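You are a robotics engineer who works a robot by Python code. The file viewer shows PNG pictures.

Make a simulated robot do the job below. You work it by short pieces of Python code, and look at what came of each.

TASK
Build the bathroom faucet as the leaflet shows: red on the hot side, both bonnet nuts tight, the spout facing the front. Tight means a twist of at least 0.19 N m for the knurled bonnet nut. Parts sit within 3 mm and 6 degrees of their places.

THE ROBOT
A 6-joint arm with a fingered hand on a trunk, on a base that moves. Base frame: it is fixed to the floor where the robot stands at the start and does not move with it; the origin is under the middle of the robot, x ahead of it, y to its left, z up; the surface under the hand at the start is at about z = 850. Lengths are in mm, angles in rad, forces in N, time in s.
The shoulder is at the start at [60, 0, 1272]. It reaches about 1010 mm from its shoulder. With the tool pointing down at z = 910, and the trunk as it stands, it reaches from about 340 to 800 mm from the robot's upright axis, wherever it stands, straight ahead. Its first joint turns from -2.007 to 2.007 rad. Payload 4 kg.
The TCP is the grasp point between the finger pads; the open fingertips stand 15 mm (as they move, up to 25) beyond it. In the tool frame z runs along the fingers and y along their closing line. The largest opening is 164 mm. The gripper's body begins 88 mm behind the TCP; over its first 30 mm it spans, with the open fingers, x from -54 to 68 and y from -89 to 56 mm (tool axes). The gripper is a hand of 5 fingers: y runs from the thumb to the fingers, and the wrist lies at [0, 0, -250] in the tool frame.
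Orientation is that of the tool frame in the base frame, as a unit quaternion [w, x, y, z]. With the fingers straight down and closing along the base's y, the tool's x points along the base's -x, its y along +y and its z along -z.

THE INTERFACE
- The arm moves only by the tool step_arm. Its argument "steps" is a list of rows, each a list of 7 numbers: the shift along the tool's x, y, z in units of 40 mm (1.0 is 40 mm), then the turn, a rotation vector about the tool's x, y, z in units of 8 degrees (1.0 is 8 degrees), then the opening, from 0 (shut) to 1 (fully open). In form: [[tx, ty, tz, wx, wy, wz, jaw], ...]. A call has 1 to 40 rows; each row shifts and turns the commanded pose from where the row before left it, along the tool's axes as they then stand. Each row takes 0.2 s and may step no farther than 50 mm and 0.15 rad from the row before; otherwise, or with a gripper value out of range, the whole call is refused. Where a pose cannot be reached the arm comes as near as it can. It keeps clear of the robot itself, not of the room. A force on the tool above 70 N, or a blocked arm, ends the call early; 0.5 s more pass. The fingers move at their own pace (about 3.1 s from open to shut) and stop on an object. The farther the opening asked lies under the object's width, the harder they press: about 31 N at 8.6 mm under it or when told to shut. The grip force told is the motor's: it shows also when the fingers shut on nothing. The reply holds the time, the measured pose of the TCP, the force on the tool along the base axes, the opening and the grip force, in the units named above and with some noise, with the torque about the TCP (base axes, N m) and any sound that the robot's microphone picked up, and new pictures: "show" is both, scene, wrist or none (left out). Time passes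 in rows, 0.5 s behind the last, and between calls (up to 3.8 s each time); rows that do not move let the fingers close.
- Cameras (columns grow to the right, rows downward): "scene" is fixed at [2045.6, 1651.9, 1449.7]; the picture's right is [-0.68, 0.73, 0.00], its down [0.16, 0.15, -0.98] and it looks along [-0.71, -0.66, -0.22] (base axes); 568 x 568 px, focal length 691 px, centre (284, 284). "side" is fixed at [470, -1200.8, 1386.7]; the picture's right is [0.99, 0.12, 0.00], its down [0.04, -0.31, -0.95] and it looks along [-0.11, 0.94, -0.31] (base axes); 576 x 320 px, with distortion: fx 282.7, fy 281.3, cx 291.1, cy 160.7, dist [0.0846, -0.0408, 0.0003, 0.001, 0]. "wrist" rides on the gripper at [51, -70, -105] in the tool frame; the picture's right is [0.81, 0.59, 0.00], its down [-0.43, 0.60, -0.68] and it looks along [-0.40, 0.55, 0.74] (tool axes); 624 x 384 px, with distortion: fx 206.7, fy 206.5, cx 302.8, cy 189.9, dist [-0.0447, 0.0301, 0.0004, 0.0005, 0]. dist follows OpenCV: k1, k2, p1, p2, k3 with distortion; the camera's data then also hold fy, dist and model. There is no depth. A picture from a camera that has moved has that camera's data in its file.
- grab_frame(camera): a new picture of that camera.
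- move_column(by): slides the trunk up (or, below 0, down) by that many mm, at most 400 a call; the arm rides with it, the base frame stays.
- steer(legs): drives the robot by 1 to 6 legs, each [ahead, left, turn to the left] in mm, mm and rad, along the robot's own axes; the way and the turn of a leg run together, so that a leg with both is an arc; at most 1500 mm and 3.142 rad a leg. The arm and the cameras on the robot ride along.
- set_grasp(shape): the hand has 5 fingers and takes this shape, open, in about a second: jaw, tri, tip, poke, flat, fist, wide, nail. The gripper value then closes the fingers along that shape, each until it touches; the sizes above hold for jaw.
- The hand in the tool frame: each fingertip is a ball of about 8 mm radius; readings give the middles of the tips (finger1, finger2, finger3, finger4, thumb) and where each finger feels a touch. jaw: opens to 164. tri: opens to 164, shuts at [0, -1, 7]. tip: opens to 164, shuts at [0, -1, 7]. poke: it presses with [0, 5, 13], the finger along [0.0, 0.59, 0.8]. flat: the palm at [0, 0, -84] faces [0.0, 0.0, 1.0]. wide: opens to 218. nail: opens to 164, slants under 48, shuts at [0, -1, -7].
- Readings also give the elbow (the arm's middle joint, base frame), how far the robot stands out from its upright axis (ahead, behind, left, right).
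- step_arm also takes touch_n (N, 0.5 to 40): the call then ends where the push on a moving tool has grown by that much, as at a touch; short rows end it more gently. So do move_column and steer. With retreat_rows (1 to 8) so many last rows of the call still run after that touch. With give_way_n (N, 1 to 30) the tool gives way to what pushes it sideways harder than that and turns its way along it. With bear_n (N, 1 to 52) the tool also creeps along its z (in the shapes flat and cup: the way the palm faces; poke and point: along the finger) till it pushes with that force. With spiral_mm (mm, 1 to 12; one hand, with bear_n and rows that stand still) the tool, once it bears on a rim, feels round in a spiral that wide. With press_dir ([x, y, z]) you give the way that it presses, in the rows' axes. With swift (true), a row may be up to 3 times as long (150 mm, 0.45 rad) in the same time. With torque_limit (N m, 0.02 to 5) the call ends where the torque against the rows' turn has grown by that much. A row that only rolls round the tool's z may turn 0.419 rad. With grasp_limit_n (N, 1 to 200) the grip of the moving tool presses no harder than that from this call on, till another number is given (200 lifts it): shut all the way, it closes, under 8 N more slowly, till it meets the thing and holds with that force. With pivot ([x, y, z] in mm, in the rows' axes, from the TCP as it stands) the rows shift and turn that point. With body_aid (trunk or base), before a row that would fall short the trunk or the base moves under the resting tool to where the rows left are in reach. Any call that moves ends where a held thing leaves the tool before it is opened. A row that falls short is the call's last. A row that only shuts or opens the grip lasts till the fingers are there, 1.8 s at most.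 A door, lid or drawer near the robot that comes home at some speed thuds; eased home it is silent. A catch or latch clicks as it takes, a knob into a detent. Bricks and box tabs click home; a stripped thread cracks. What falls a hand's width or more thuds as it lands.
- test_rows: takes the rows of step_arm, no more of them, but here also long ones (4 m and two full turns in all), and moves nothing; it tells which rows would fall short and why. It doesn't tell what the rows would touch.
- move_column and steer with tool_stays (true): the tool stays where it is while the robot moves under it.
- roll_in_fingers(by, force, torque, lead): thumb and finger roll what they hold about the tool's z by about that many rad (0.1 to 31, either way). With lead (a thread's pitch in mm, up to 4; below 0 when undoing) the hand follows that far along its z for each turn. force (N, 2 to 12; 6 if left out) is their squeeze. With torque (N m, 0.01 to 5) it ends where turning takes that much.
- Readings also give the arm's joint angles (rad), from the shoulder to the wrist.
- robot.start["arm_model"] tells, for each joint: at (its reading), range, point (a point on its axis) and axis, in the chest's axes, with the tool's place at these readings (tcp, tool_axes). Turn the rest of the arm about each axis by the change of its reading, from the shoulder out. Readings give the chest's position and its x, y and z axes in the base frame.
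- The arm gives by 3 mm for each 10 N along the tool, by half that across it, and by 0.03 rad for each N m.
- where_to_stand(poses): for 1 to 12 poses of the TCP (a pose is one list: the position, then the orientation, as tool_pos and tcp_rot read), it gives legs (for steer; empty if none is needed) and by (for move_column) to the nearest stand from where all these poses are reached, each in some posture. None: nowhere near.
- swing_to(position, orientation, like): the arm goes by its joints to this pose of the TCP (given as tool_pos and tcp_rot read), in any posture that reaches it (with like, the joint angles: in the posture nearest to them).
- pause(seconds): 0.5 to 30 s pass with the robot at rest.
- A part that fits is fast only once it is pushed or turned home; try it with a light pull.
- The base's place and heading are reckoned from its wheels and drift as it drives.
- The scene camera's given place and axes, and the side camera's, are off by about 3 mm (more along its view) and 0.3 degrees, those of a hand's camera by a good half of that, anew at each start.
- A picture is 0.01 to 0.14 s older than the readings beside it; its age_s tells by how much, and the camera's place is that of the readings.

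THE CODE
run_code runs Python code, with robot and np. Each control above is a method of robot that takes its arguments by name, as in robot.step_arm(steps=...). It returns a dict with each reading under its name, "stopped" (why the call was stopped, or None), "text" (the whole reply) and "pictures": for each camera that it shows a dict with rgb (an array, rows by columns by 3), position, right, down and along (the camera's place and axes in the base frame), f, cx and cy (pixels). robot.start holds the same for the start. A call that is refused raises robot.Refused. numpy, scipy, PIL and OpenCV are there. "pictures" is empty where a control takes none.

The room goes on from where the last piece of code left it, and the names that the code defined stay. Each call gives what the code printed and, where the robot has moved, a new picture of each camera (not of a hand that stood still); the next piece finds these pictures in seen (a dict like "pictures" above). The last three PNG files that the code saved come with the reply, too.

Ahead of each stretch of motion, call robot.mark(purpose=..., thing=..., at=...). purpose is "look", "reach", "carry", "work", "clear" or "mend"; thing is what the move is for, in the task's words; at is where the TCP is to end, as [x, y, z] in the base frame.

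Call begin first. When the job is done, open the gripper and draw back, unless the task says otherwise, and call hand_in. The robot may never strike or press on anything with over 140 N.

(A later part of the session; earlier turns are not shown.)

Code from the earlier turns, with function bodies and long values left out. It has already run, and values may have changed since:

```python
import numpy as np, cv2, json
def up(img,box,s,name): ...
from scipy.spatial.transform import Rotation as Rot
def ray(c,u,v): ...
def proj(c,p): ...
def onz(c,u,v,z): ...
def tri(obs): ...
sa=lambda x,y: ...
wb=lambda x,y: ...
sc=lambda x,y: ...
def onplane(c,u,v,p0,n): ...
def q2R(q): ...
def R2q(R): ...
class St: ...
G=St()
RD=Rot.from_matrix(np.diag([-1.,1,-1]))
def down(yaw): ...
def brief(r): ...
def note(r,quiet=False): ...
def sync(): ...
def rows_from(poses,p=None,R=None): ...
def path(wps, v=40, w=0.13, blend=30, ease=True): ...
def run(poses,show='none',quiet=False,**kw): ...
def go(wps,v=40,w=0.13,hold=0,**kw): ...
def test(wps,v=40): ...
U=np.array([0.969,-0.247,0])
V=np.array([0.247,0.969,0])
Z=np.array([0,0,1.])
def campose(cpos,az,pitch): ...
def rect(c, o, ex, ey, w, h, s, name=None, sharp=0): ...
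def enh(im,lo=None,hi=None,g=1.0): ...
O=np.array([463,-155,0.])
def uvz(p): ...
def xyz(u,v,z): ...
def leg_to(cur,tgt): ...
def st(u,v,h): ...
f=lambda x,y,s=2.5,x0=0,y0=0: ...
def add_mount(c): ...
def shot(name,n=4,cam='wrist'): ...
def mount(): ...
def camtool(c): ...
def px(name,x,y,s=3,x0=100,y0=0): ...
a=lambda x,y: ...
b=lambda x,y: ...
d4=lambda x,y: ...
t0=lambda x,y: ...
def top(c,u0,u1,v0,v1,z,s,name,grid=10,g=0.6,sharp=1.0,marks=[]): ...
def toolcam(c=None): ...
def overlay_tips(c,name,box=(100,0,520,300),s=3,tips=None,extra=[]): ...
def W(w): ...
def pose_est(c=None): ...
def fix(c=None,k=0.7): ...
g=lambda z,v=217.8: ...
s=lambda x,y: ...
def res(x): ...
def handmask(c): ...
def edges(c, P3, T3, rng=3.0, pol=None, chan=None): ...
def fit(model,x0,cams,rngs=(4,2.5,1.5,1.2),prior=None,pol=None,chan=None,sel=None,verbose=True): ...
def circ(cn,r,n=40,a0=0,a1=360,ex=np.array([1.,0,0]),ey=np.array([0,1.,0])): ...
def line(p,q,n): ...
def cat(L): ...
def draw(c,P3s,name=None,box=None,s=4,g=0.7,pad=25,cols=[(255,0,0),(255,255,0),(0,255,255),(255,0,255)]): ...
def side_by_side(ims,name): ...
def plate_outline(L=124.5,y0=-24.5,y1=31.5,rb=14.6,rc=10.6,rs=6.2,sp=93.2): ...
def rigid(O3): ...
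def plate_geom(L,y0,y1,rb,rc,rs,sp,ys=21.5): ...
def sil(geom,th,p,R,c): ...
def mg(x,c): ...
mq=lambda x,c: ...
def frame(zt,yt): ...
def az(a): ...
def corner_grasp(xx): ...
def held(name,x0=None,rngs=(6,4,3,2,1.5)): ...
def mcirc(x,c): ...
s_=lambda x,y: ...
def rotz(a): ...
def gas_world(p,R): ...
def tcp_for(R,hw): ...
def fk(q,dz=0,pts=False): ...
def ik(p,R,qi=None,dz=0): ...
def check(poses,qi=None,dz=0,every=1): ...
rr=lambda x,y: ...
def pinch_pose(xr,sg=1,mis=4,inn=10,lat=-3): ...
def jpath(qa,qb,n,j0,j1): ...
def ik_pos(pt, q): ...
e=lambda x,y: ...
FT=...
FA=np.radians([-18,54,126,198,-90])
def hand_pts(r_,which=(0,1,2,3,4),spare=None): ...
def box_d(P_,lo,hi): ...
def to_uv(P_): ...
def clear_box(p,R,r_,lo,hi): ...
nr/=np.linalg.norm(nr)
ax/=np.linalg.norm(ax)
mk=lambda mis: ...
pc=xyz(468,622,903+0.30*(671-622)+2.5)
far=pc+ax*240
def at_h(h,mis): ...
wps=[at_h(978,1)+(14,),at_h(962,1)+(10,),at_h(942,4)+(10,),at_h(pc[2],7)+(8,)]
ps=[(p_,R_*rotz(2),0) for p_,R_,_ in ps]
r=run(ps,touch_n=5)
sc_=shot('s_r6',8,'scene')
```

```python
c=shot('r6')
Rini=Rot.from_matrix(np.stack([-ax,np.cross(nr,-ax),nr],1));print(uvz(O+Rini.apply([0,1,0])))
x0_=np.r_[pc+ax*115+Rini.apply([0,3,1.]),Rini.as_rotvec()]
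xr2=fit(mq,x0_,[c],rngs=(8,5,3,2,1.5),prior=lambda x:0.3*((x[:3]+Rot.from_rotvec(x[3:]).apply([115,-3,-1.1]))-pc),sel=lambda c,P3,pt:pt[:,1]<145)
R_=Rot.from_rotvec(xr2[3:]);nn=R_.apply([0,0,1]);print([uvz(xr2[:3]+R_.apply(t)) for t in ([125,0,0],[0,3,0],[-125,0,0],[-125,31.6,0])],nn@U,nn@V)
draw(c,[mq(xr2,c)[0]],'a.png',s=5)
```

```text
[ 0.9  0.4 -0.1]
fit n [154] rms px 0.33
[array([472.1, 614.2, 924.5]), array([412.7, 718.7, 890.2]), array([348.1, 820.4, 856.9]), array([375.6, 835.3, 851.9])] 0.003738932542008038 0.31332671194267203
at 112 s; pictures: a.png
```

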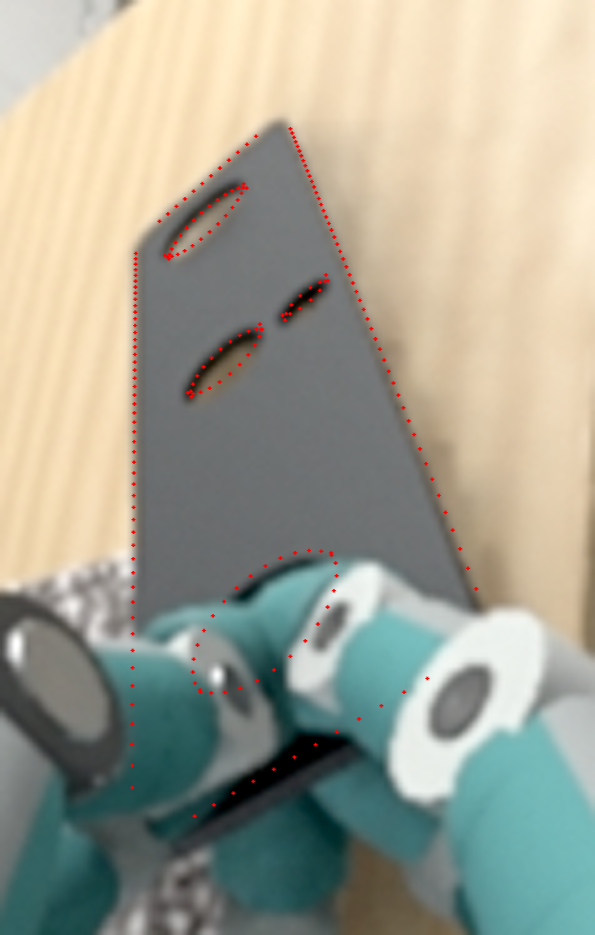

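```python
p0=G.p.copy();R0_=G.R
ps=[(p0,R0_,W(32)),(p0-ax*8,R0_,W(32)),(p0-ax*17,R0_,W(32)),(p0-ax*25+Z*2,R0_,W(32))]
r=run(ps,touch_n=5);print(r['fingertips'])
def wrist_path(pb,Rb,qb0,n,jaw,ex=1.6):
    qa=ik(G.p,G.R)[0];qb=ik(pb,Rb,qb0)[0];ps=[];wt=np.ones(n);wt[0]=wt[-1]=0.5;ts=np.cumsum(wt)/wt.sum();q=qa.copy()
    for t in ts:
        qq=qa+(qb-qa)*t;qq[[0,1,3]]=q[[0,1,3]]
        pt=G.p+(pb-G.p)*np.array([t**ex,t**ex,1-(1-t)**1.3])
        q=ik_pos(pt,qq);ps.append(fk(q)+(jaw(t),));print(uvz(ps[-1][0]),q.round(2))
    rows=np.array(rows_from(ps));print(np.linalg.norm(rows[:,:3],axis=1).max()*40,np.linalg.norm(rows[:,3:6],axis=1).max()*8)
    return ps
ps=wrist_path(xyz(420,700,1030),down(105),[0.9,0.6,0,1.6,0,1.0,-1.5],20,lambda t:W(32+ (128-32)*min(1,max(0,(t-0.25)/0.5))),ex=1.4)
print(robot.test_rows(steps=rows_from(ps))['text'][:200])
sc_=shot('s_r7',8,'scene');up(sc_['rgb'],(100,300,250,410),8,'b.png')
```

```text
{'t': 115.1, 'stopped': None, 'tool_pos': [1077.6, 305.2, 934.5], 'wrist_force': [0.4, 0.6, 0.5], 'wrist_torque': [0.03, 0.04, 0.03], 'grip_width': 32.3, 'finger_force': 0.0}
   yaw/tilt [-168.1   -9.4  -68.1] joints [0.942, 0.785, 0.0, 2.52, 0.075, -1.36, -2.951]
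    joints allow a turn about the tool's z of : [5.934, 0.0]
[[23.1, -7.6, 6.9], [13.8, 20.1, 7.9], [-13.9, 20.3, 6.6], [-22.9, -6.6, 5.7], [-0.2, -23.9, 6.2]]
[482.1 598.  938.3] [ 0.94  0.75  0.    2.53  0.07 -1.3  -2.91]
[480.7 600.3 944.7] [ 0.95  0.67  0.    2.54  0.07 -1.18 -2.84]
[478.8 603.4 951. ] [ 0.95  0.61  0.    2.54  0.06 -1.05 -2.76]
[476.6 607.  957.2] [ 0.95  0.54  0.    2.53  0.06 -0.93 -2.69]
[474.2 611.  963.2] [ 0.96  0.49  0.    2.51  0.05 -0.81 -2.61]
[471.5 615.4 969.1] [ 0.96  0.44  0.    2.49  0.05 -0.68 -2.54]
[468.6 620.2 974.9] [ 0.97  0.4   0.    2.46  0.05 -0.56 -2.46]
[465.5 625.3 980.6] [ 0.97  0.37  0.    2.42  0.04 -0.44 -2.39]
[462.2 630.6 986.1] [ 0.97  0.35  0.    2.38  0.04 -0.31 -2.31]
[458.8 636.2 991.5] [ 0.98  0.34  0.    2.33  0.04 -0.19 -2.24]
[455.2 642.1 996.6] [ 0.98  0.34  0.    2.27  0.03 -0.06 -2.16]
[ 451.5  648.2 1001.6] [ 0.98  0.34  0.    2.21  0.03  0.06 -2.09]
[ 447.7  654.5 1006.5] [ 0.98  0.36  0.    2.13  0.02  0.18 -2.01]
[ 443.7  661.  1011.1] [ 0.98  0.38  0.    2.06  0.02  0.31 -1.93]
[ 439.7  667.6 1015.4] [ 0.98  0.41  0.    1.97  0.02  0.43 -1.86]
[ 435.5  674.5 1019.5] [ 0.98  0.45  0.    1.88  0.01  0.55 -1.78]
[ 431.2  681.6 1023.2] [ 0.98  0.5   0.    1.79  0.01  0.68 -1.71]
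[ 426.8  688.8 1026.5] [ 0.98  0.55  0.    1.68  0.    0.8  -1.63]
[ 422.3  696.2 1029.2] [ 0.98  0.61  0.    1.57  0.    0.92 -1.56]
[ 420.  700. 1030.] [ 0.98  0.64  0.    1.51 -0.    0.99 -1.52]
9.087648049904383 5.868517233380962
every row is in reach
fingertips at the last pose, as now bent (base frame): [[1056.0, 400.0, 1023.0], [1027.0, 401.0, 1023.0], [1019.0, 429.0, 1024.0], [1043.0, 444.0, 1024.0], [1065.0, 426.0, 1024.0
at 115 s; pictures: scene, wrist, side, b.png
```

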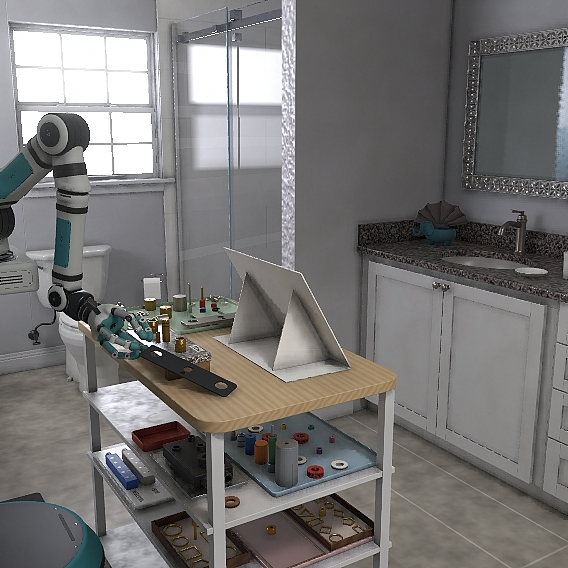

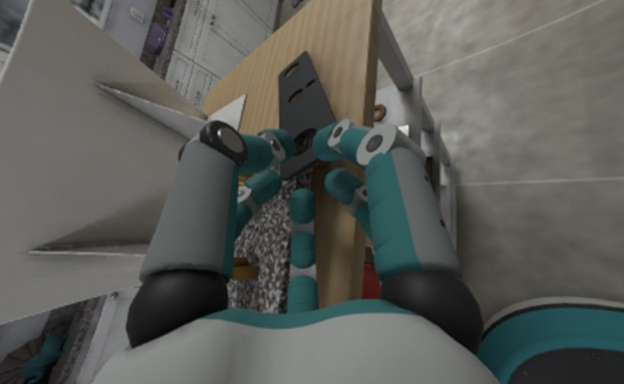

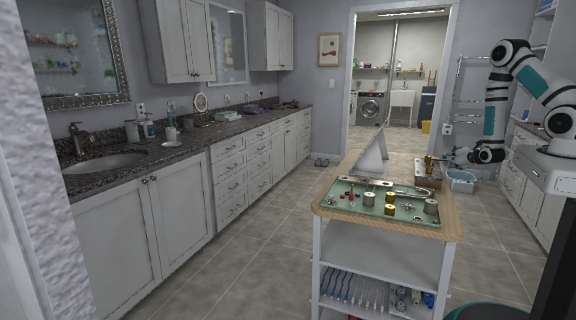

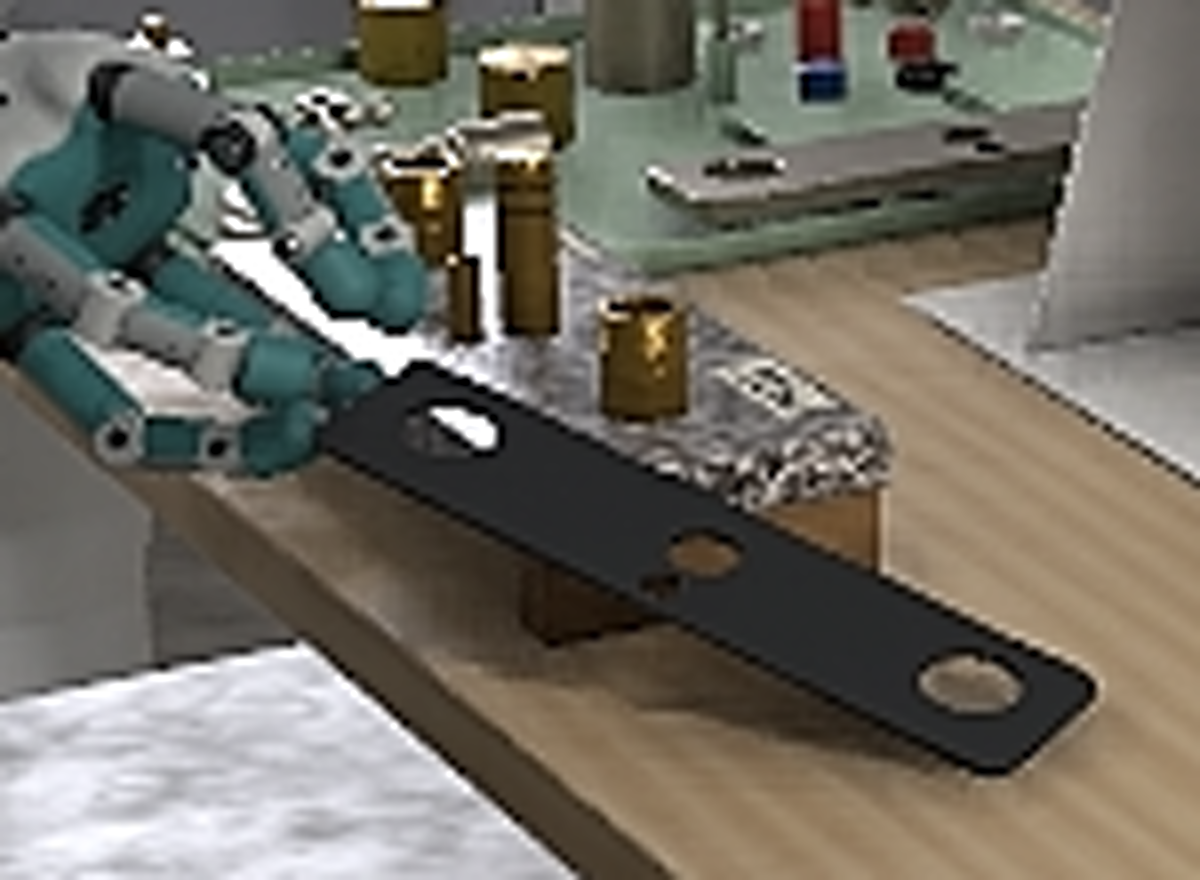

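```python
import io as _io,contextlib
with contextlib.redirect_stdout(_io.StringIO()):
    ps=wrist_path(xyz(425,705,1020),down(105),[0.9,0.6,0,1.6,0,1.0,-1.5],17,lambda t:W(32+(128-32)*min(1,max(0,(t-0.4)/0.5))),ex=2.2)
Rg2=Rot.from_rotvec(xr2[3:])
def clear_gas(p,R,r_):
    h=hand_pts(r_);q_=Rg2.inv().apply(p+R.apply(h[:,:3])-xr2[:3]);return (box_d(q_,[-125,-25.4,-2.2],[125,31.6,0])-h[:,3]).min().round(1)
print([(clear_gas(p_,R_,j*82+8),clear_box(p_,R_,j*82+8,[322,372,880],[443,671,903])) for p_,R_,j in ps])
t_=robot.test_rows(steps=rows_from(ps))['text'];print(t_[:30])
if t_.startswith('every') and min(clear_gas(p_,R_,j*82+8) for p_,R_,j in ps)>3:
    r=run(ps);print(r['fingertips'])
    c=shot('r8')
    xr2=fit(mq,xr2,[c],rngs=(6,4,3,2,1.5));R_=Rot.from_rotvec(xr2[3:]);nn=R_.apply([0,0,1]);print([uvz(xr2[:3]+R_.apply(t)) for t in ([125,0,0],[0,3,0],[-125,0,0],[-125,31.6,0])],nn@U,nn@V)
    draw(c,[mq(xr2,c)[0]],'a.png',s=3)
```

```text
[(np.float64(12.0), np.float64(21.6)), (np.float64(12.0), np.float64(26.9)), (np.float64(13.5), np.float64(32.7)), (np.float64(16.6), np.float64(39.1)), (np.float64(20.2), np.float64(45.7)), (np.float64(22.9), np.float64(51.7)), (np.float64(26.2), np.float64(54.9)), (np.float64(28.6), np.float64(56.3)), (np.float64(31.4), np.float64(58.1)), (np.float64(34.7), np.float64(60.9)), (np.float64(38.8), np.float64(65.0)), (np.float64(44.9), np.float64(70.6)), (np.float64(53.2), np.float64(77.7)), (np.float64(63.8), np.float64(85.4)), (np.float64(74.5), np.float64(92.9)), (np.float64(84.5), np.float64(99.7)), (np.float64(89.4), np.float64(102.2))]
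every row is in reach
fingerti
{'t': 119.1, 'stopped': None, 'tool_pos': [1047.2, 425.0, 1019.8], 'wrist_force': [-0.1, 0.3, -0.6], 'wrist_torque': [0.01, -0.01, 0.0], 'grip_width': 119.5, 'finger_force': 0.1}
   yaw/tilt [105.3   0.4  -0.3] joints [0.991, 0.663, 0.0, 1.501, -0.003, 0.983, -1.534]
    joints allow a turn about the tool's z of : [4.538, -1.396]
[[66.0, -20.9, 6.9], [41.1, 55.7, 7.1], [-41.4, 55.9, 6.9], [-66.4, -20.9, 6.7], [-0.6, -70.8, 7.2]]
fit n [197] rms px 0.33
[array([473.1, 613.3, 926.6]), array([414.5, 718.5, 892.8]), array([350.8, 820.9, 860. ]), array([378.3, 835.6, 855.1])] 0.006609421249155576 0.3089155750672341
at 119 s; pictures: scene, wrist, side, a.png
```

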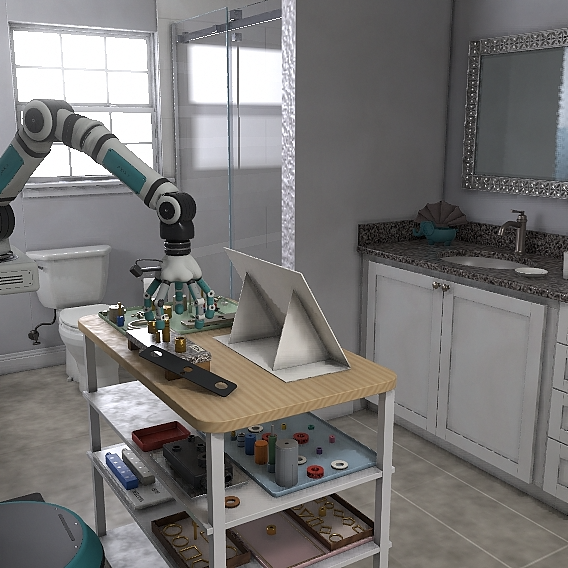

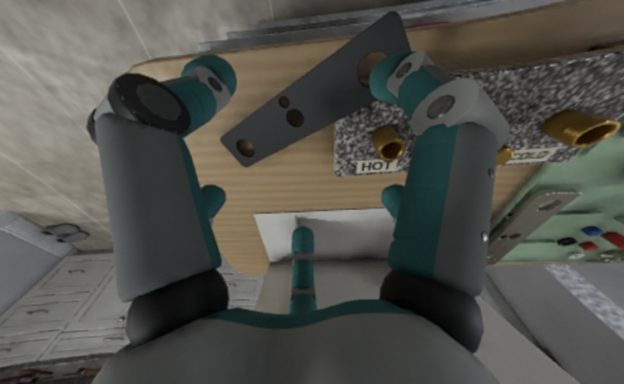

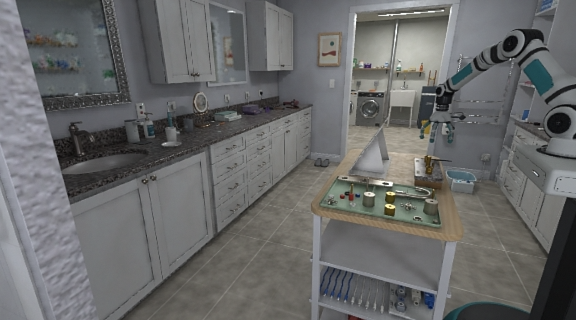

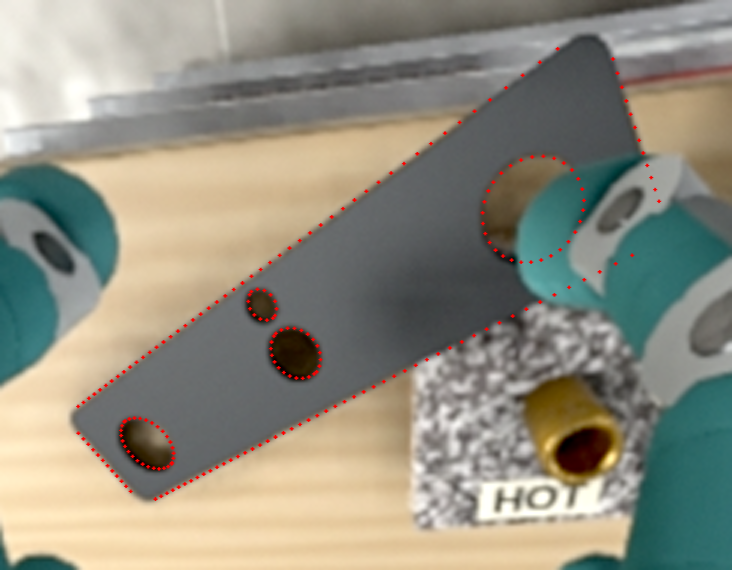

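```python
def width_grasp(xq,a0,yh=20.3,zt=4.2):
    R_=Rot.from_rotvec(xq[3:]);Rt=R_*Rot.from_euler('x',180,degrees=True)
    return xq[:3]-Rt.apply([-a0,yh,zt]),Rt
for a0 in (-10,-15,-20,-25):
    pw,Rw=width_grasp(xr2,a0);h=hand_pts(73);hw=pw+Rw.apply(h[:,:3])
    print(a0,[clear_box(pw,Rw,r_,[322,372,880],[443,671,903]) for r_ in(73,64,50)],(hw[:,2]-h[:,3]).min().round(1)-850,ik(pw,Rw)[0].round(2),ik(pw+Z*70,Rw)[2])
pw,Rw=width_grasp(xr2,-18);zw=Rw.apply([0,0,1.])
fix(G.pics['r8'],0.5)
ps=path([(pw-zw*55,Rw,W(130)),(pw-zw*20,Rw,W(130),14)],v=25);check(ps[-4:])
```

```text
-10 [np.float64(-5.4), np.float64(-0.4), np.float64(11.7)] 4.899999999999977 [ 1.07  1.14  0.    1.01  0.15  1.27 -1.68] 0.06213383067096334
-15 [np.float64(-3.7), np.float64(3.7), np.float64(15.8)] 3.6000000000000227 [ 1.07  1.16  0.    0.98  0.15  1.28 -1.68] 0.04942414266605977
-20 [np.float64(0.1), np.float64(7.9), np.float64(20.0)] 2.2999999999999545 [ 1.07  1.18  0.    0.94  0.15  1.3  -1.67] 0.03609696701812237
-25 [np.float64(4.3), np.float64(12.1), np.float64(24.1)] 0.8999999999999773 [ 1.07  1.2   0.    0.91  0.15  1.31 -1.67] 0.022074020586107634
[421.2 758.7 938.3] [ 1.08  1.15  0.    0.88  0.14  1.39 -1.67] 0.0 0.02
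[421.1 754.8 926.3] [ 1.08  1.15  0.    0.9   0.15  1.37 -1.67] 0.0 0.05
[421.  750.9 914.3] [ 1.08  1.16  0.    0.92  0.15  1.34 -1.67] 0.0 0.07
[421.  749.  908.3] [ 1.08  1.16  0.    0.93  0.15  1.33 -1.67] 0.0 0.08
at 119 s; pictures: none, as the robot has not moved
```

```python
pw,Rw=width_grasp(xr2,-22,yh=21);zw=Rw.apply([0,0,1.])
robot.mark(purpose='reach',thing='gasket',at=pw.tolist())
r=go([(pw-zw*50,Rw,W(126)),(pw-zw*20,Rw,W(126),14)],v=25,hold=1);print(r['fingertips'])
c=shot('r9');print(uvz(G.p),uvz(r['tool_pos']),uvz(camtool(c)[0]))
xr3=fit(mq,xr2,[c],rngs=(5,3,2,1.5));R_=Rot.from_rotvec(xr3[3:]);nn=R_.apply([0,0,1]);print([uvz(xr3[:3]+R_.apply(t)) for t in ([125,0,0],[0,3,0],[-125,0,0],[-125,31.6,0])],nn@U,nn@V)
pw,Rw=width_grasp(xr3,-22,yh=21)
draw(c,[mq(xr3,c)[0]],'a.png',s=3,box=(150,0,520,280))
mk=[tuple(uvz(pw+Rw.apply(t))[:2])+(8,) for t in r['fingertips']];print([uvz(pw+Rw.apply(t)) for t in r['fingertips']])
top(c,330,480,620,780,903,5,'b.png',marks=mk)
```

```text
{'t': 121.9, 'stopped': None, 'tool_pos': [1055.1, 470.2, 907.9], 'wrist_force': [0.1, 1.1, -0.8], 'wrist_torque': [0.0, 0.02, -0.01], 'grip_width': 126.1, 'finger_force': 0.1}
   yaw/tilt [106.4  15.7   9.3] joints [1.08, 1.175, 0.0, 0.906, 0.147, 1.346, -1.677]
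    joints allow a turn about the tool's z of : [4.538, -1.222]
[[67.9, -21.9, 5.5], [41.0, 58.3, 5.5], [-42.0, 58.3, 7.1], [-67.1, -21.3, 7.3], [-0.1, -70.7, 7.8]]
[419.6 752.6 907.2] [419.3 752.1 907.9] [422.4 752.1 908.1]
fit n [174] rms px 0.31
[array([474.2, 613.2, 925.2]), array([415.8, 718.7, 892. ]), array([352.2, 821.4, 859.7]), array([379.8, 836. , 854.9])] 0.005136862529402154 0.30295616408382997
[array([473. , 698.6, 896.7]), array([389.9, 683.8, 901.9]), array([349.4, 752.4, 878.6]), array([406.6, 810.1, 859.7]), array([482.4, 777.1, 869.3])]
at 122 s; pictures: scene, wrist, side, a.png, b.png
```

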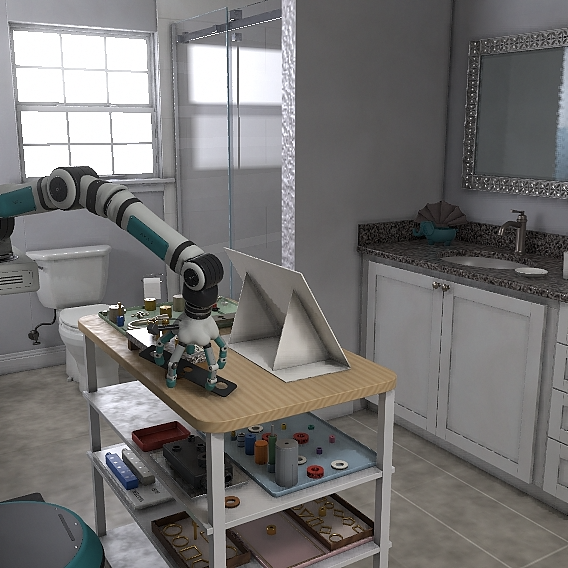

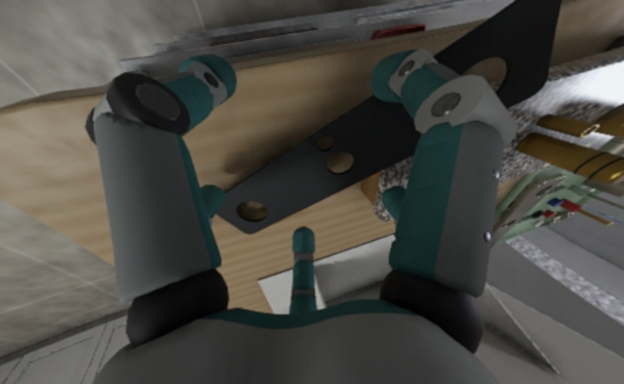

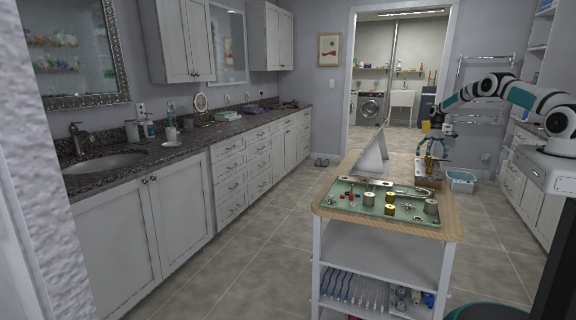

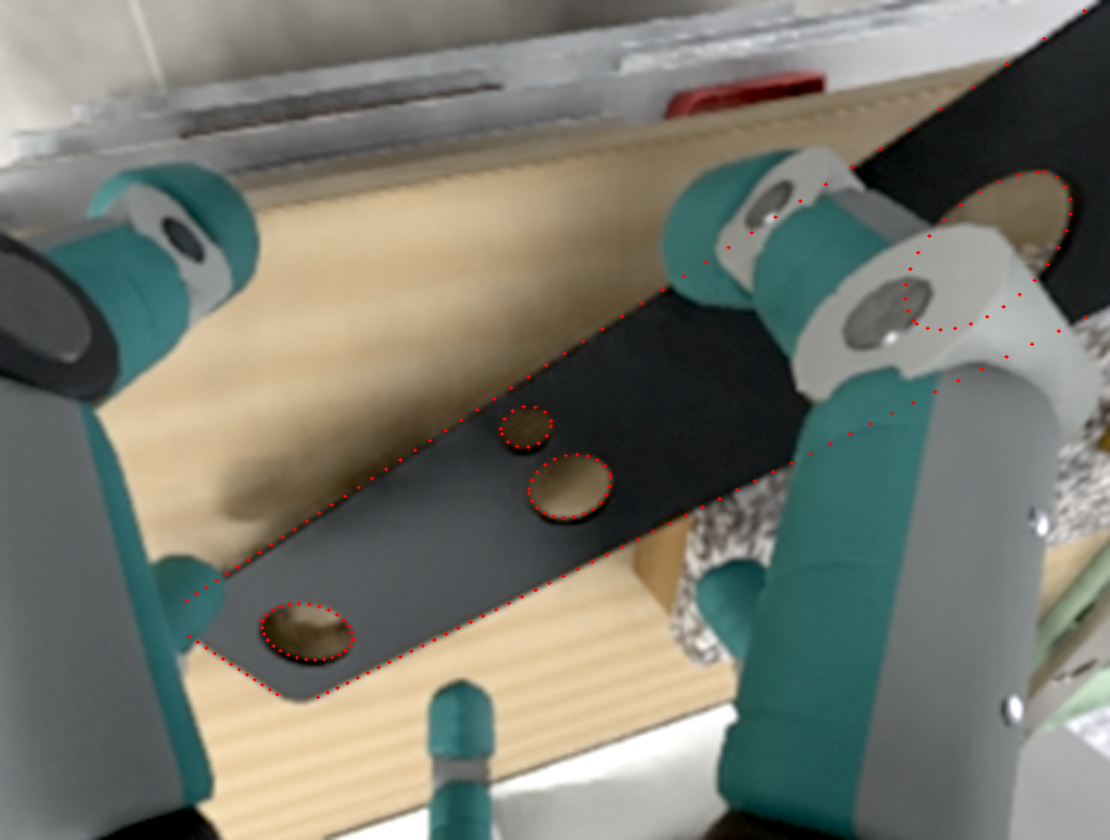

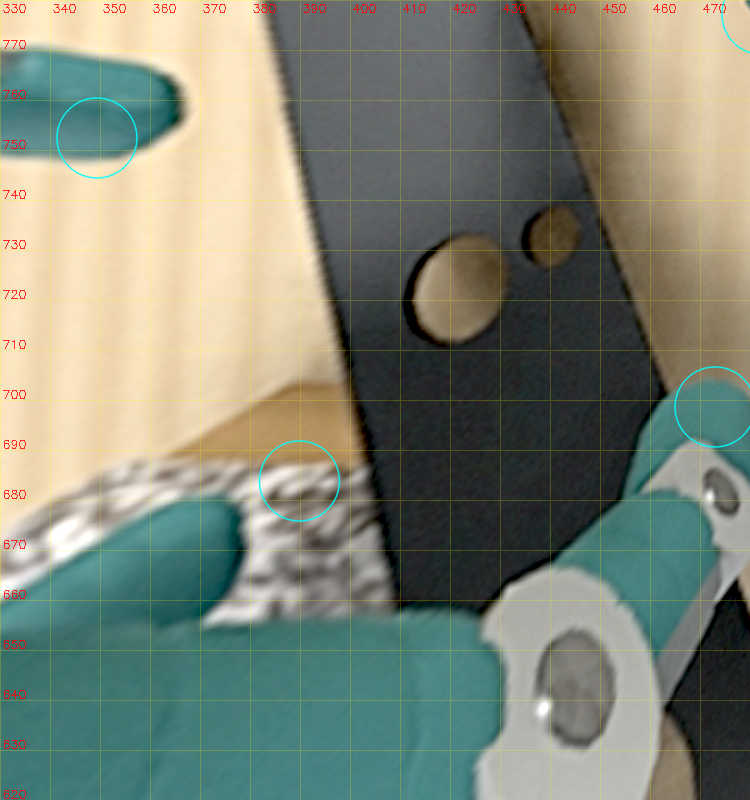

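```python
G.p=camtool(c)[0]*0.7+0.3*pose_est(c)
zw=Rw.apply([0,0,1.])
r=run([(pw-zw*13,Rw,W(126)),(pw-zw*6,Rw,W(126)),(pw,Rw,W(126))],touch_n=4);print(r['fingertips'])
if not r['stopped']:
    r=run([(pw,Rw,W(0))]*2,grasp_limit_n=12);print(r['fingertips'])
c=shot('r10');up(enh(c['rgbf'],g=0.6),(150,0,520,280),3,'a.png')
```

```text
{'t': 123.1, 'stopped': None, 'tool_pos': [1053.3, 464.9, 885.6], 'wrist_force': [0.7, -1.2, 0.0], 'wrist_torque': [0.05, 0.01, 0.01], 'grip_width': 126.1, 'finger_force': 0.1}
   yaw/tilt [106.4  15.2   9.1] joints [1.073, 1.185, 0.0, 0.942, 0.147, 1.288, -1.679]
    joints allow a turn about the tool's z of : [4.538, -1.222]
[[67.9, -21.9, 5.5], [41.0, 58.3, 5.5], [-42.0, 58.3, 7.1], [-67.1, -21.3, 7.3], [-0.1, -70.7, 7.8]]
{'t': 128.2, 'stopped': None, 'tool_pos': [1053.6, 464.9, 885.9], 'wrist_force': [0.5, 0.4, 0.1], 'wrist_torque': [-0.05, 0.0, 0.03], 'grip_width': 43.0, 'finger_force': 0.0}
   yaw/tilt [106.4  15.2   9.1] joints [1.073, 1.185, 0.0, 0.942, 0.147, 1.29, -1.679]
    mean force : [0.23, 0.14, 0.05]
    touch : [[23.1, -5.3, 7.1], [38.8, 52.9, 5.8], [-40.5, 55.5, 6.2], [-22.7, -4.1, 8.2], None]
    joints allow a turn about the tool's z of : [4.538, -1.222]
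[[22.7, -11.0, 8.0], [39.0, 59.2, 5.6], [-39.7, 60.1, 6.4], [-22.2, -10.7, 8.1], [0.3, -13.4, 6.9]]
at 131 s; pictures: scene, wrist, side, a.png
```

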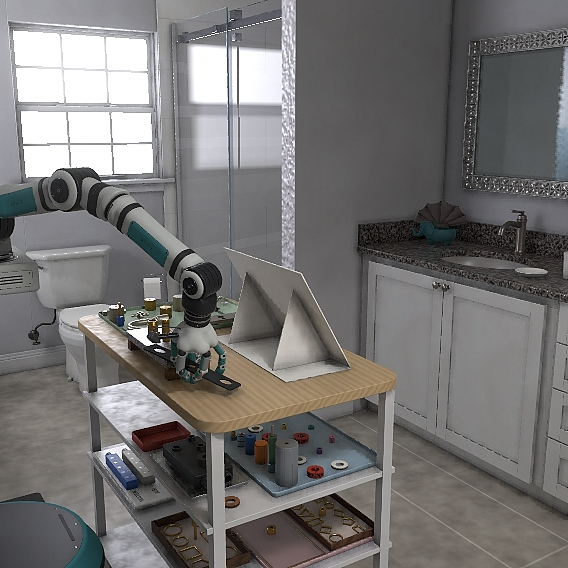

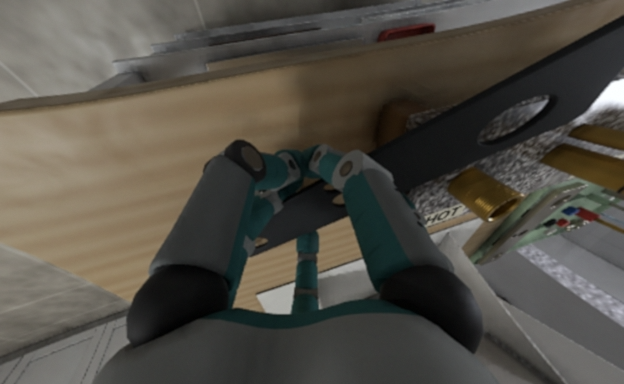

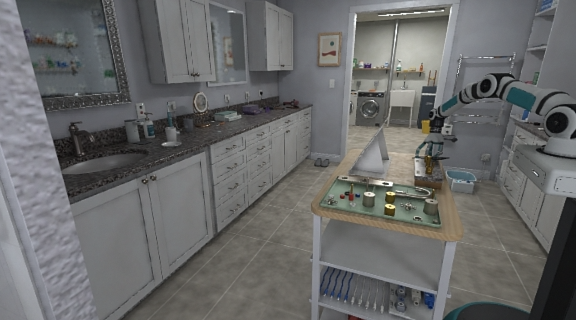

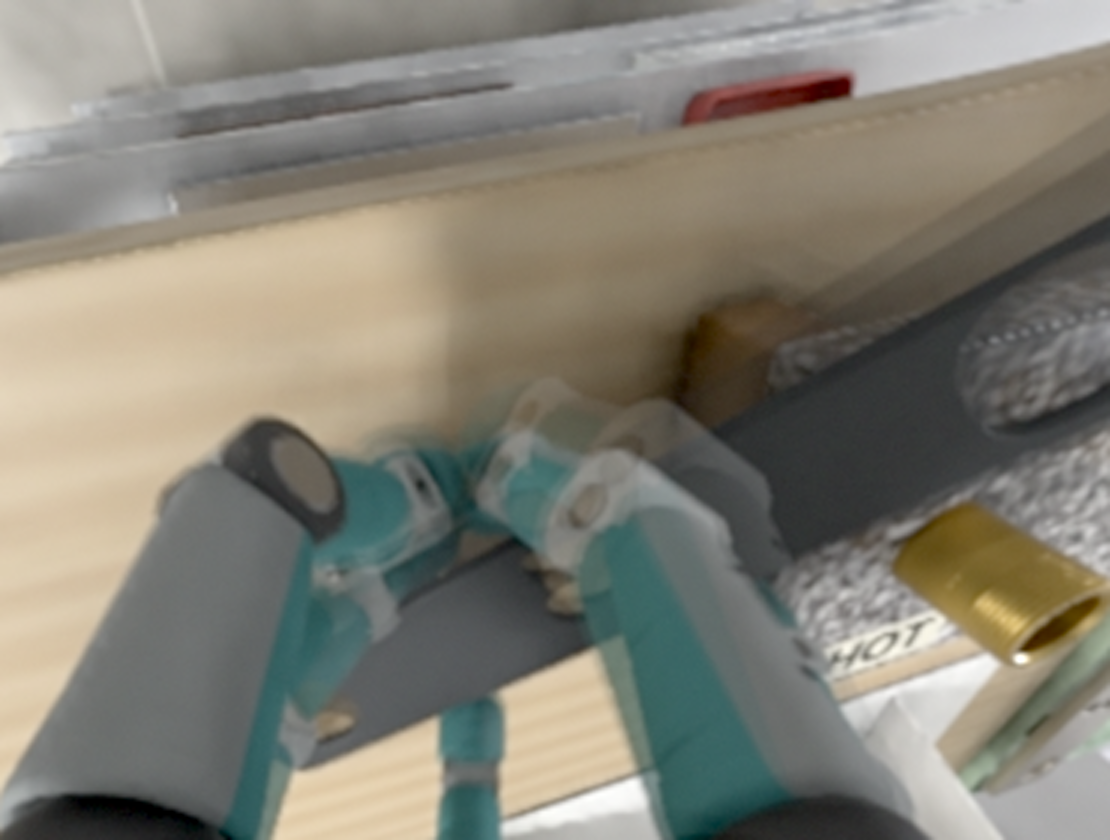

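```python
r=note(robot.pause(seconds=0.5));print(r['fingertips'])
c=shot('r11');up(enh(c['rgbf'],g=0.6),(150,0,620,280),2.8,'a.png')
sc_=shot('s_r11',8,'scene');up(sc_['rgb'],(120,300,270,410),8,'b.png')
```

```text
{'t': 133.9, 'stopped': None, 'tool_pos': [1053.6, 464.8, 885.5], 'wrist_force': [0.3, 0.7, 0.2], 'wrist_torque': [0.01, 0.02, 0.0], 'grip_width': 39.4, 'finger_force': 11.9}
   yaw/tilt [106.4  15.2   9.1] joints [1.073, 1.185, 0.0, 0.944, 0.147, 1.288, -1.679]
    mean force : [-0.2, 0.05, -0.55]
    touch : [[22.9, -0.6, -7.2], [38.9, 54.7, 4.9], [-39.3, 56.1, 5.1], [-22.6, -0.7, -7.9], None]
[[7.7, -2.2, 6.1], [38.5, 59.5, 5.0], [-39.6, 60.7, 6.9], [-7.1, -1.6, 6.0], [-0.4, -7.7, 2.8]]
at 144 s; pictures: scene, wrist, side, a.png, b.png
```

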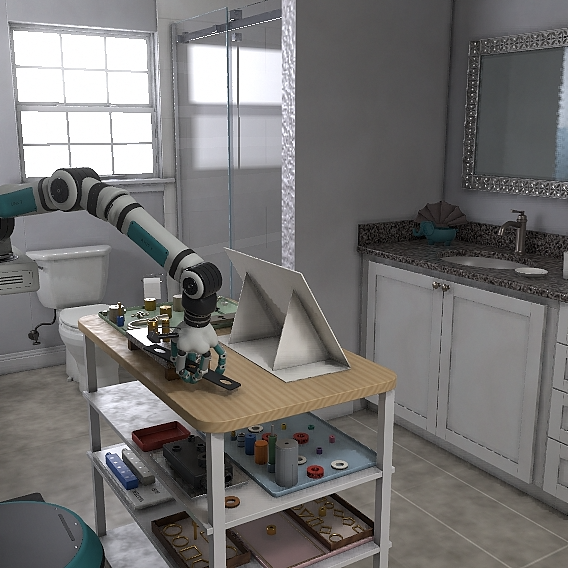

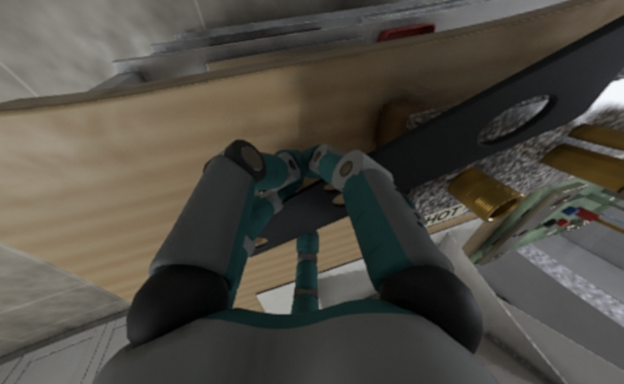

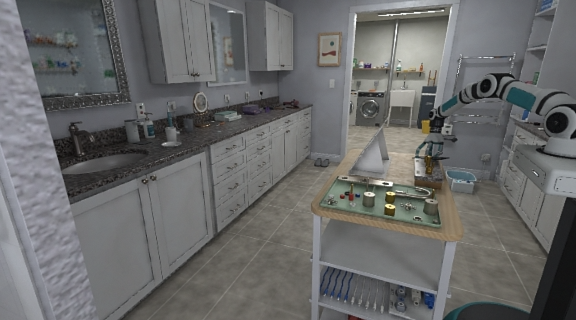

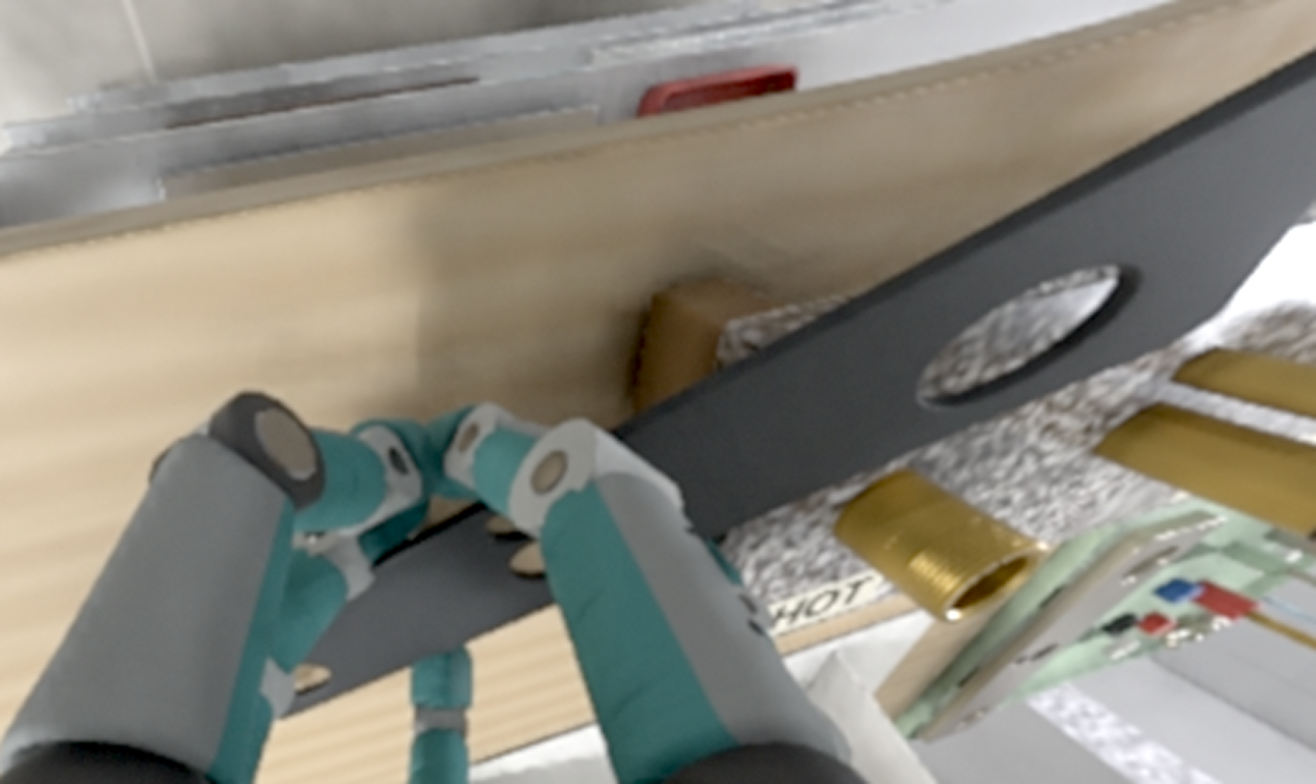

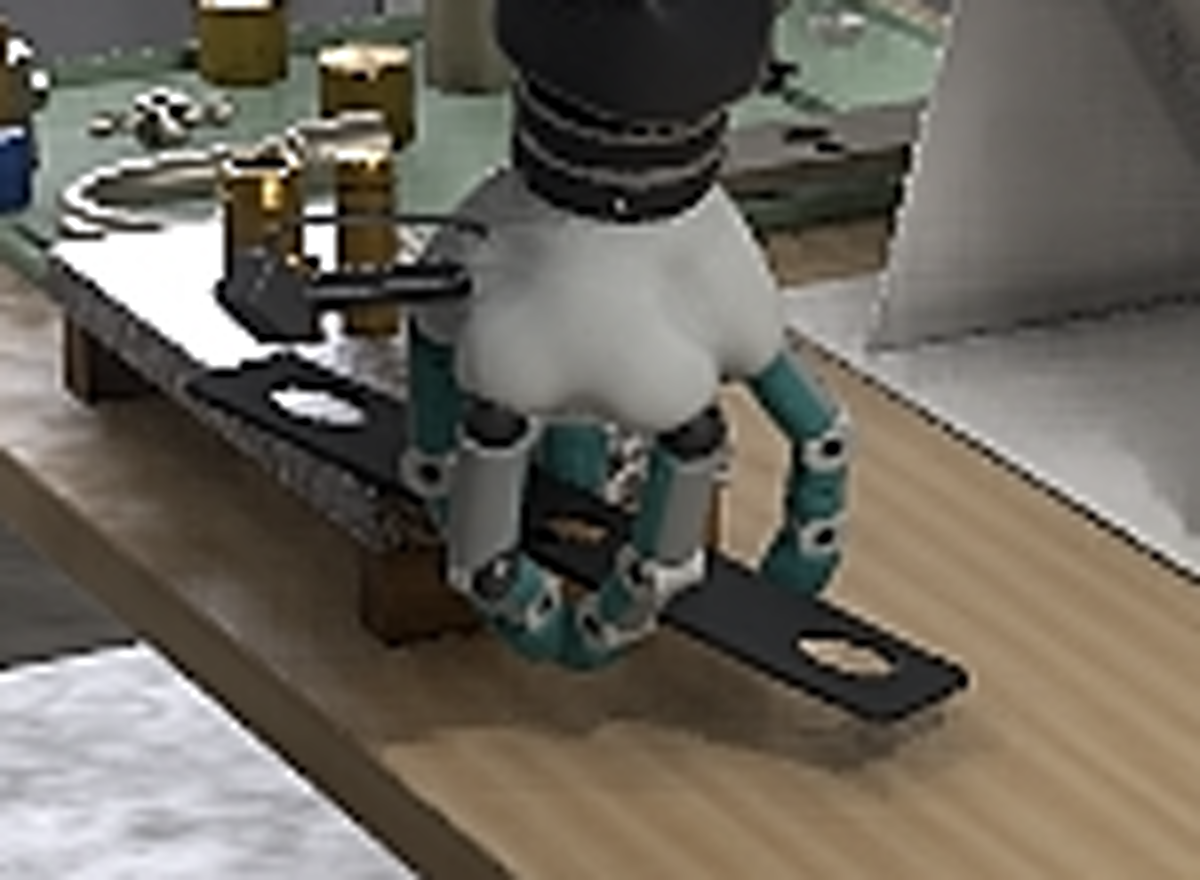

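```python
def cyl_sil(cn,r_,z0,z1,c,n=12,top=True,bottom=True,ntop=20):
    d=c['position'][:2]-cn[:2];D=np.linalg.norm(d);a0=np.degrees(np.arctan2(d[1],d[0]));da=np.degrees(np.arccos(min(1,r_/D)));L=[]
    for sgn in(1,-1):
        a_=np.radians(a0+sgn*da);q_=np.array([cn[0]+r_*np.cos(a_),cn[1]+r_*np.sin(a_),0])
        L.append(line(q_+Z*z0,q_+Z*z1,n) if sgn>0 else line(q_+Z*z1,q_+Z*z0,n))
    above=c['position'][2]>z1
    if top: L.append(circ([cn[0],cn[1],z1],r_,ntop,a0+da,a0+360-da) if above else circ([cn[0],cn[1],z1],r_,ntop,a0-da,a0+da))
    if bottom: L.append(circ([cn[0],cn[1],z0],r_,ntop,a0-da,a0+da))
    return cat(L)
yel=lambda im:(np.sqrt(im[...,0]+4)-np.sqrt(im[...,2]+4))*25
def post_model(x,c): return cyl_sil(xyz(x[0],x[1],0),x[2],x[3],x[4],c)
res_={}
for nm,x0_,ks in (('hot',[383,616,13.3,903,935],['r1','r8','r9','r11','r2','r3']),('cold',[379,427,13.3,903,935],['st1','q1','r8']),('ctr',[381,521.5,9,903,963],['q1','r11','r9'])):
    cams=[G.pics[k] for k in ks]
    xx=fit(post_model,x0_,cams,rngs=(5,3,2,1.5),chan=yel);res_[nm]=xx;print(nm,xx.round(1))
    for k in ks:
        x1=fit(lambda x,c:post_model(np.r_[x,xx[2:]],c),xx[:2],[G.pics[k]],rngs=(3,2,1.5),chan=yel,verbose=False,prior=lambda x:0.05*(x-xx[:2]));print('   ',k,x1.round(1))
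    side_by_side([draw(c,[post_model(xx,c)[0]],s=3,pad=12) for c in cams],{'hot':'a','cold':'b','ctr':'c'}[nm]+'.png')
```

```text
fit n [56, 62, 1, 60, 47, 62] rms px 0.49
hot [383.4 616.1  13.2 903.3 936.4]
    r1 [382.7 615.3]
    r8 [383.2 616.3]
    r9 [376.7 607.7]
    r11 [384.7 617.5]
    r2 [382.1 619.8]
    r3 [383.5 615.9]
fit n [51, 51, 59] rms px 0.5
cold [377.8 426.8  13.4 903.3 937.1]
    st1 [378.1 427.7]
    q1 [376.7 426.1]
    r8 [378.2 426.5]
fit n [51, 33, 47] rms px 0.48
ctr [380.9 520.6   9.2 902.9 961.5]
    q1 [379.9 521.3]
    r11 [381.4 521.8]
    r9 [380.8 519.9]
at 144 s; pictures: a.png, b.png, c.png
```

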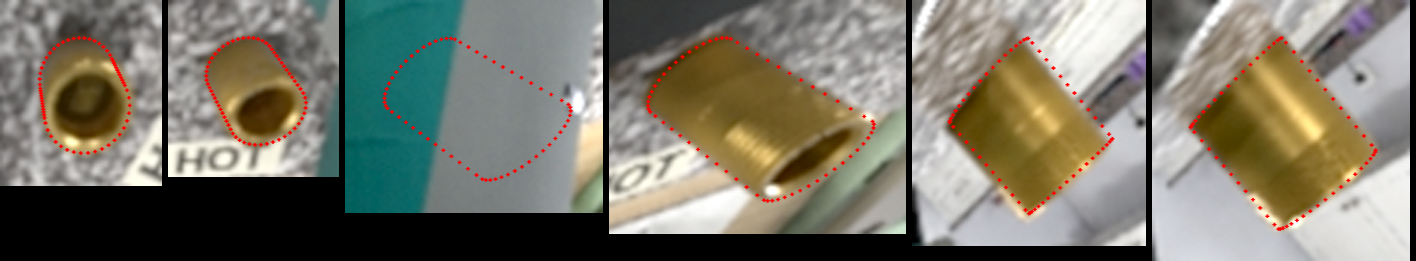

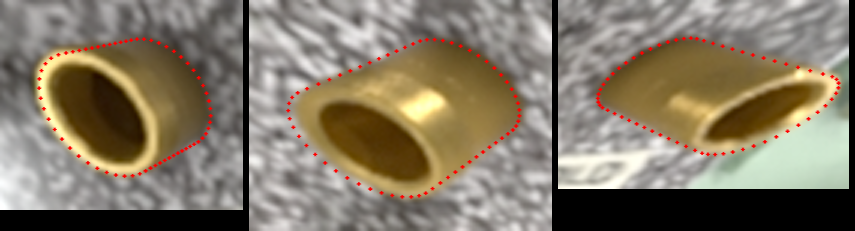

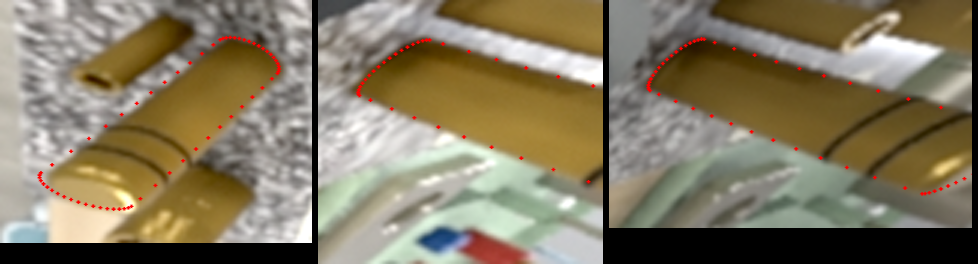

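```python
HOT=xyz(383.4,616.1,0);COLD=xyz(377.8,426.8,0);CTR=(HOT+COLD)/2;SA=88.3
cc=toolcam(G.pics['r11'])
x0_=np.r_[22,30.5,-2,(Rot.from_euler('x',12.6,degrees=True)*Rot.from_euler('x',180,degrees=True)).as_rotvec()]
def show_h(xt):
    Rt=Rot.from_rotvec(xt[3:]);print('held',xt[:3].round(1),[(xt[:3]+Rt.apply(t)).round(1) for t in ([0,31.6,-1.1],[-22,-25.4,-1.1])],'x',Rt.apply([1,0,0]).round(3),'n',Rt.apply([0,0,1]).round(3))
xh=fit(mq,x0_,[cc],rngs=(6,4,3,2,1.5));show_h(xh)
draw(cc,[mq(xh,cc)[0]],'a.png',s=3,box=(230,0,624,280))
def place_pose(xh,pw_,Rw_):
    Rt=Rw_*Rot.from_rotvec(xh[3:]).inv();return pw_-Rt.apply(xh[:3]),Rt
Rst=Rot.from_matrix(np.stack([az(SA+180),az(SA-90),Z],1))
pf,Rf=place_pose(xh,CTR+Z*975,Rst);print(uvz(pf),(Rf*RD.inv()).as_euler('ZYX',degrees=True),ik(pf,Rf))
```

```text
fit n [124] rms px 0.34
held [16.3 30.8 -3.7] [array([ 16. ,   0.1, -11.3]), array([-5.5, 55.1,  4.4])] x [ 1.    -0.007 -0.008] n [-0.006  0.274 -0.962]
[409.8 536.6 963.1] [73.47729559 -0.32217732 15.90418946] (array([ 0.8896921 ,  0.40020677,  0.        ,  2.15689592,  0.49732422,
        0.44759239, -1.31770885]), 3.58155406413563e-13, 0.40873407935772565)
at 144 s; pictures: a.png
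```

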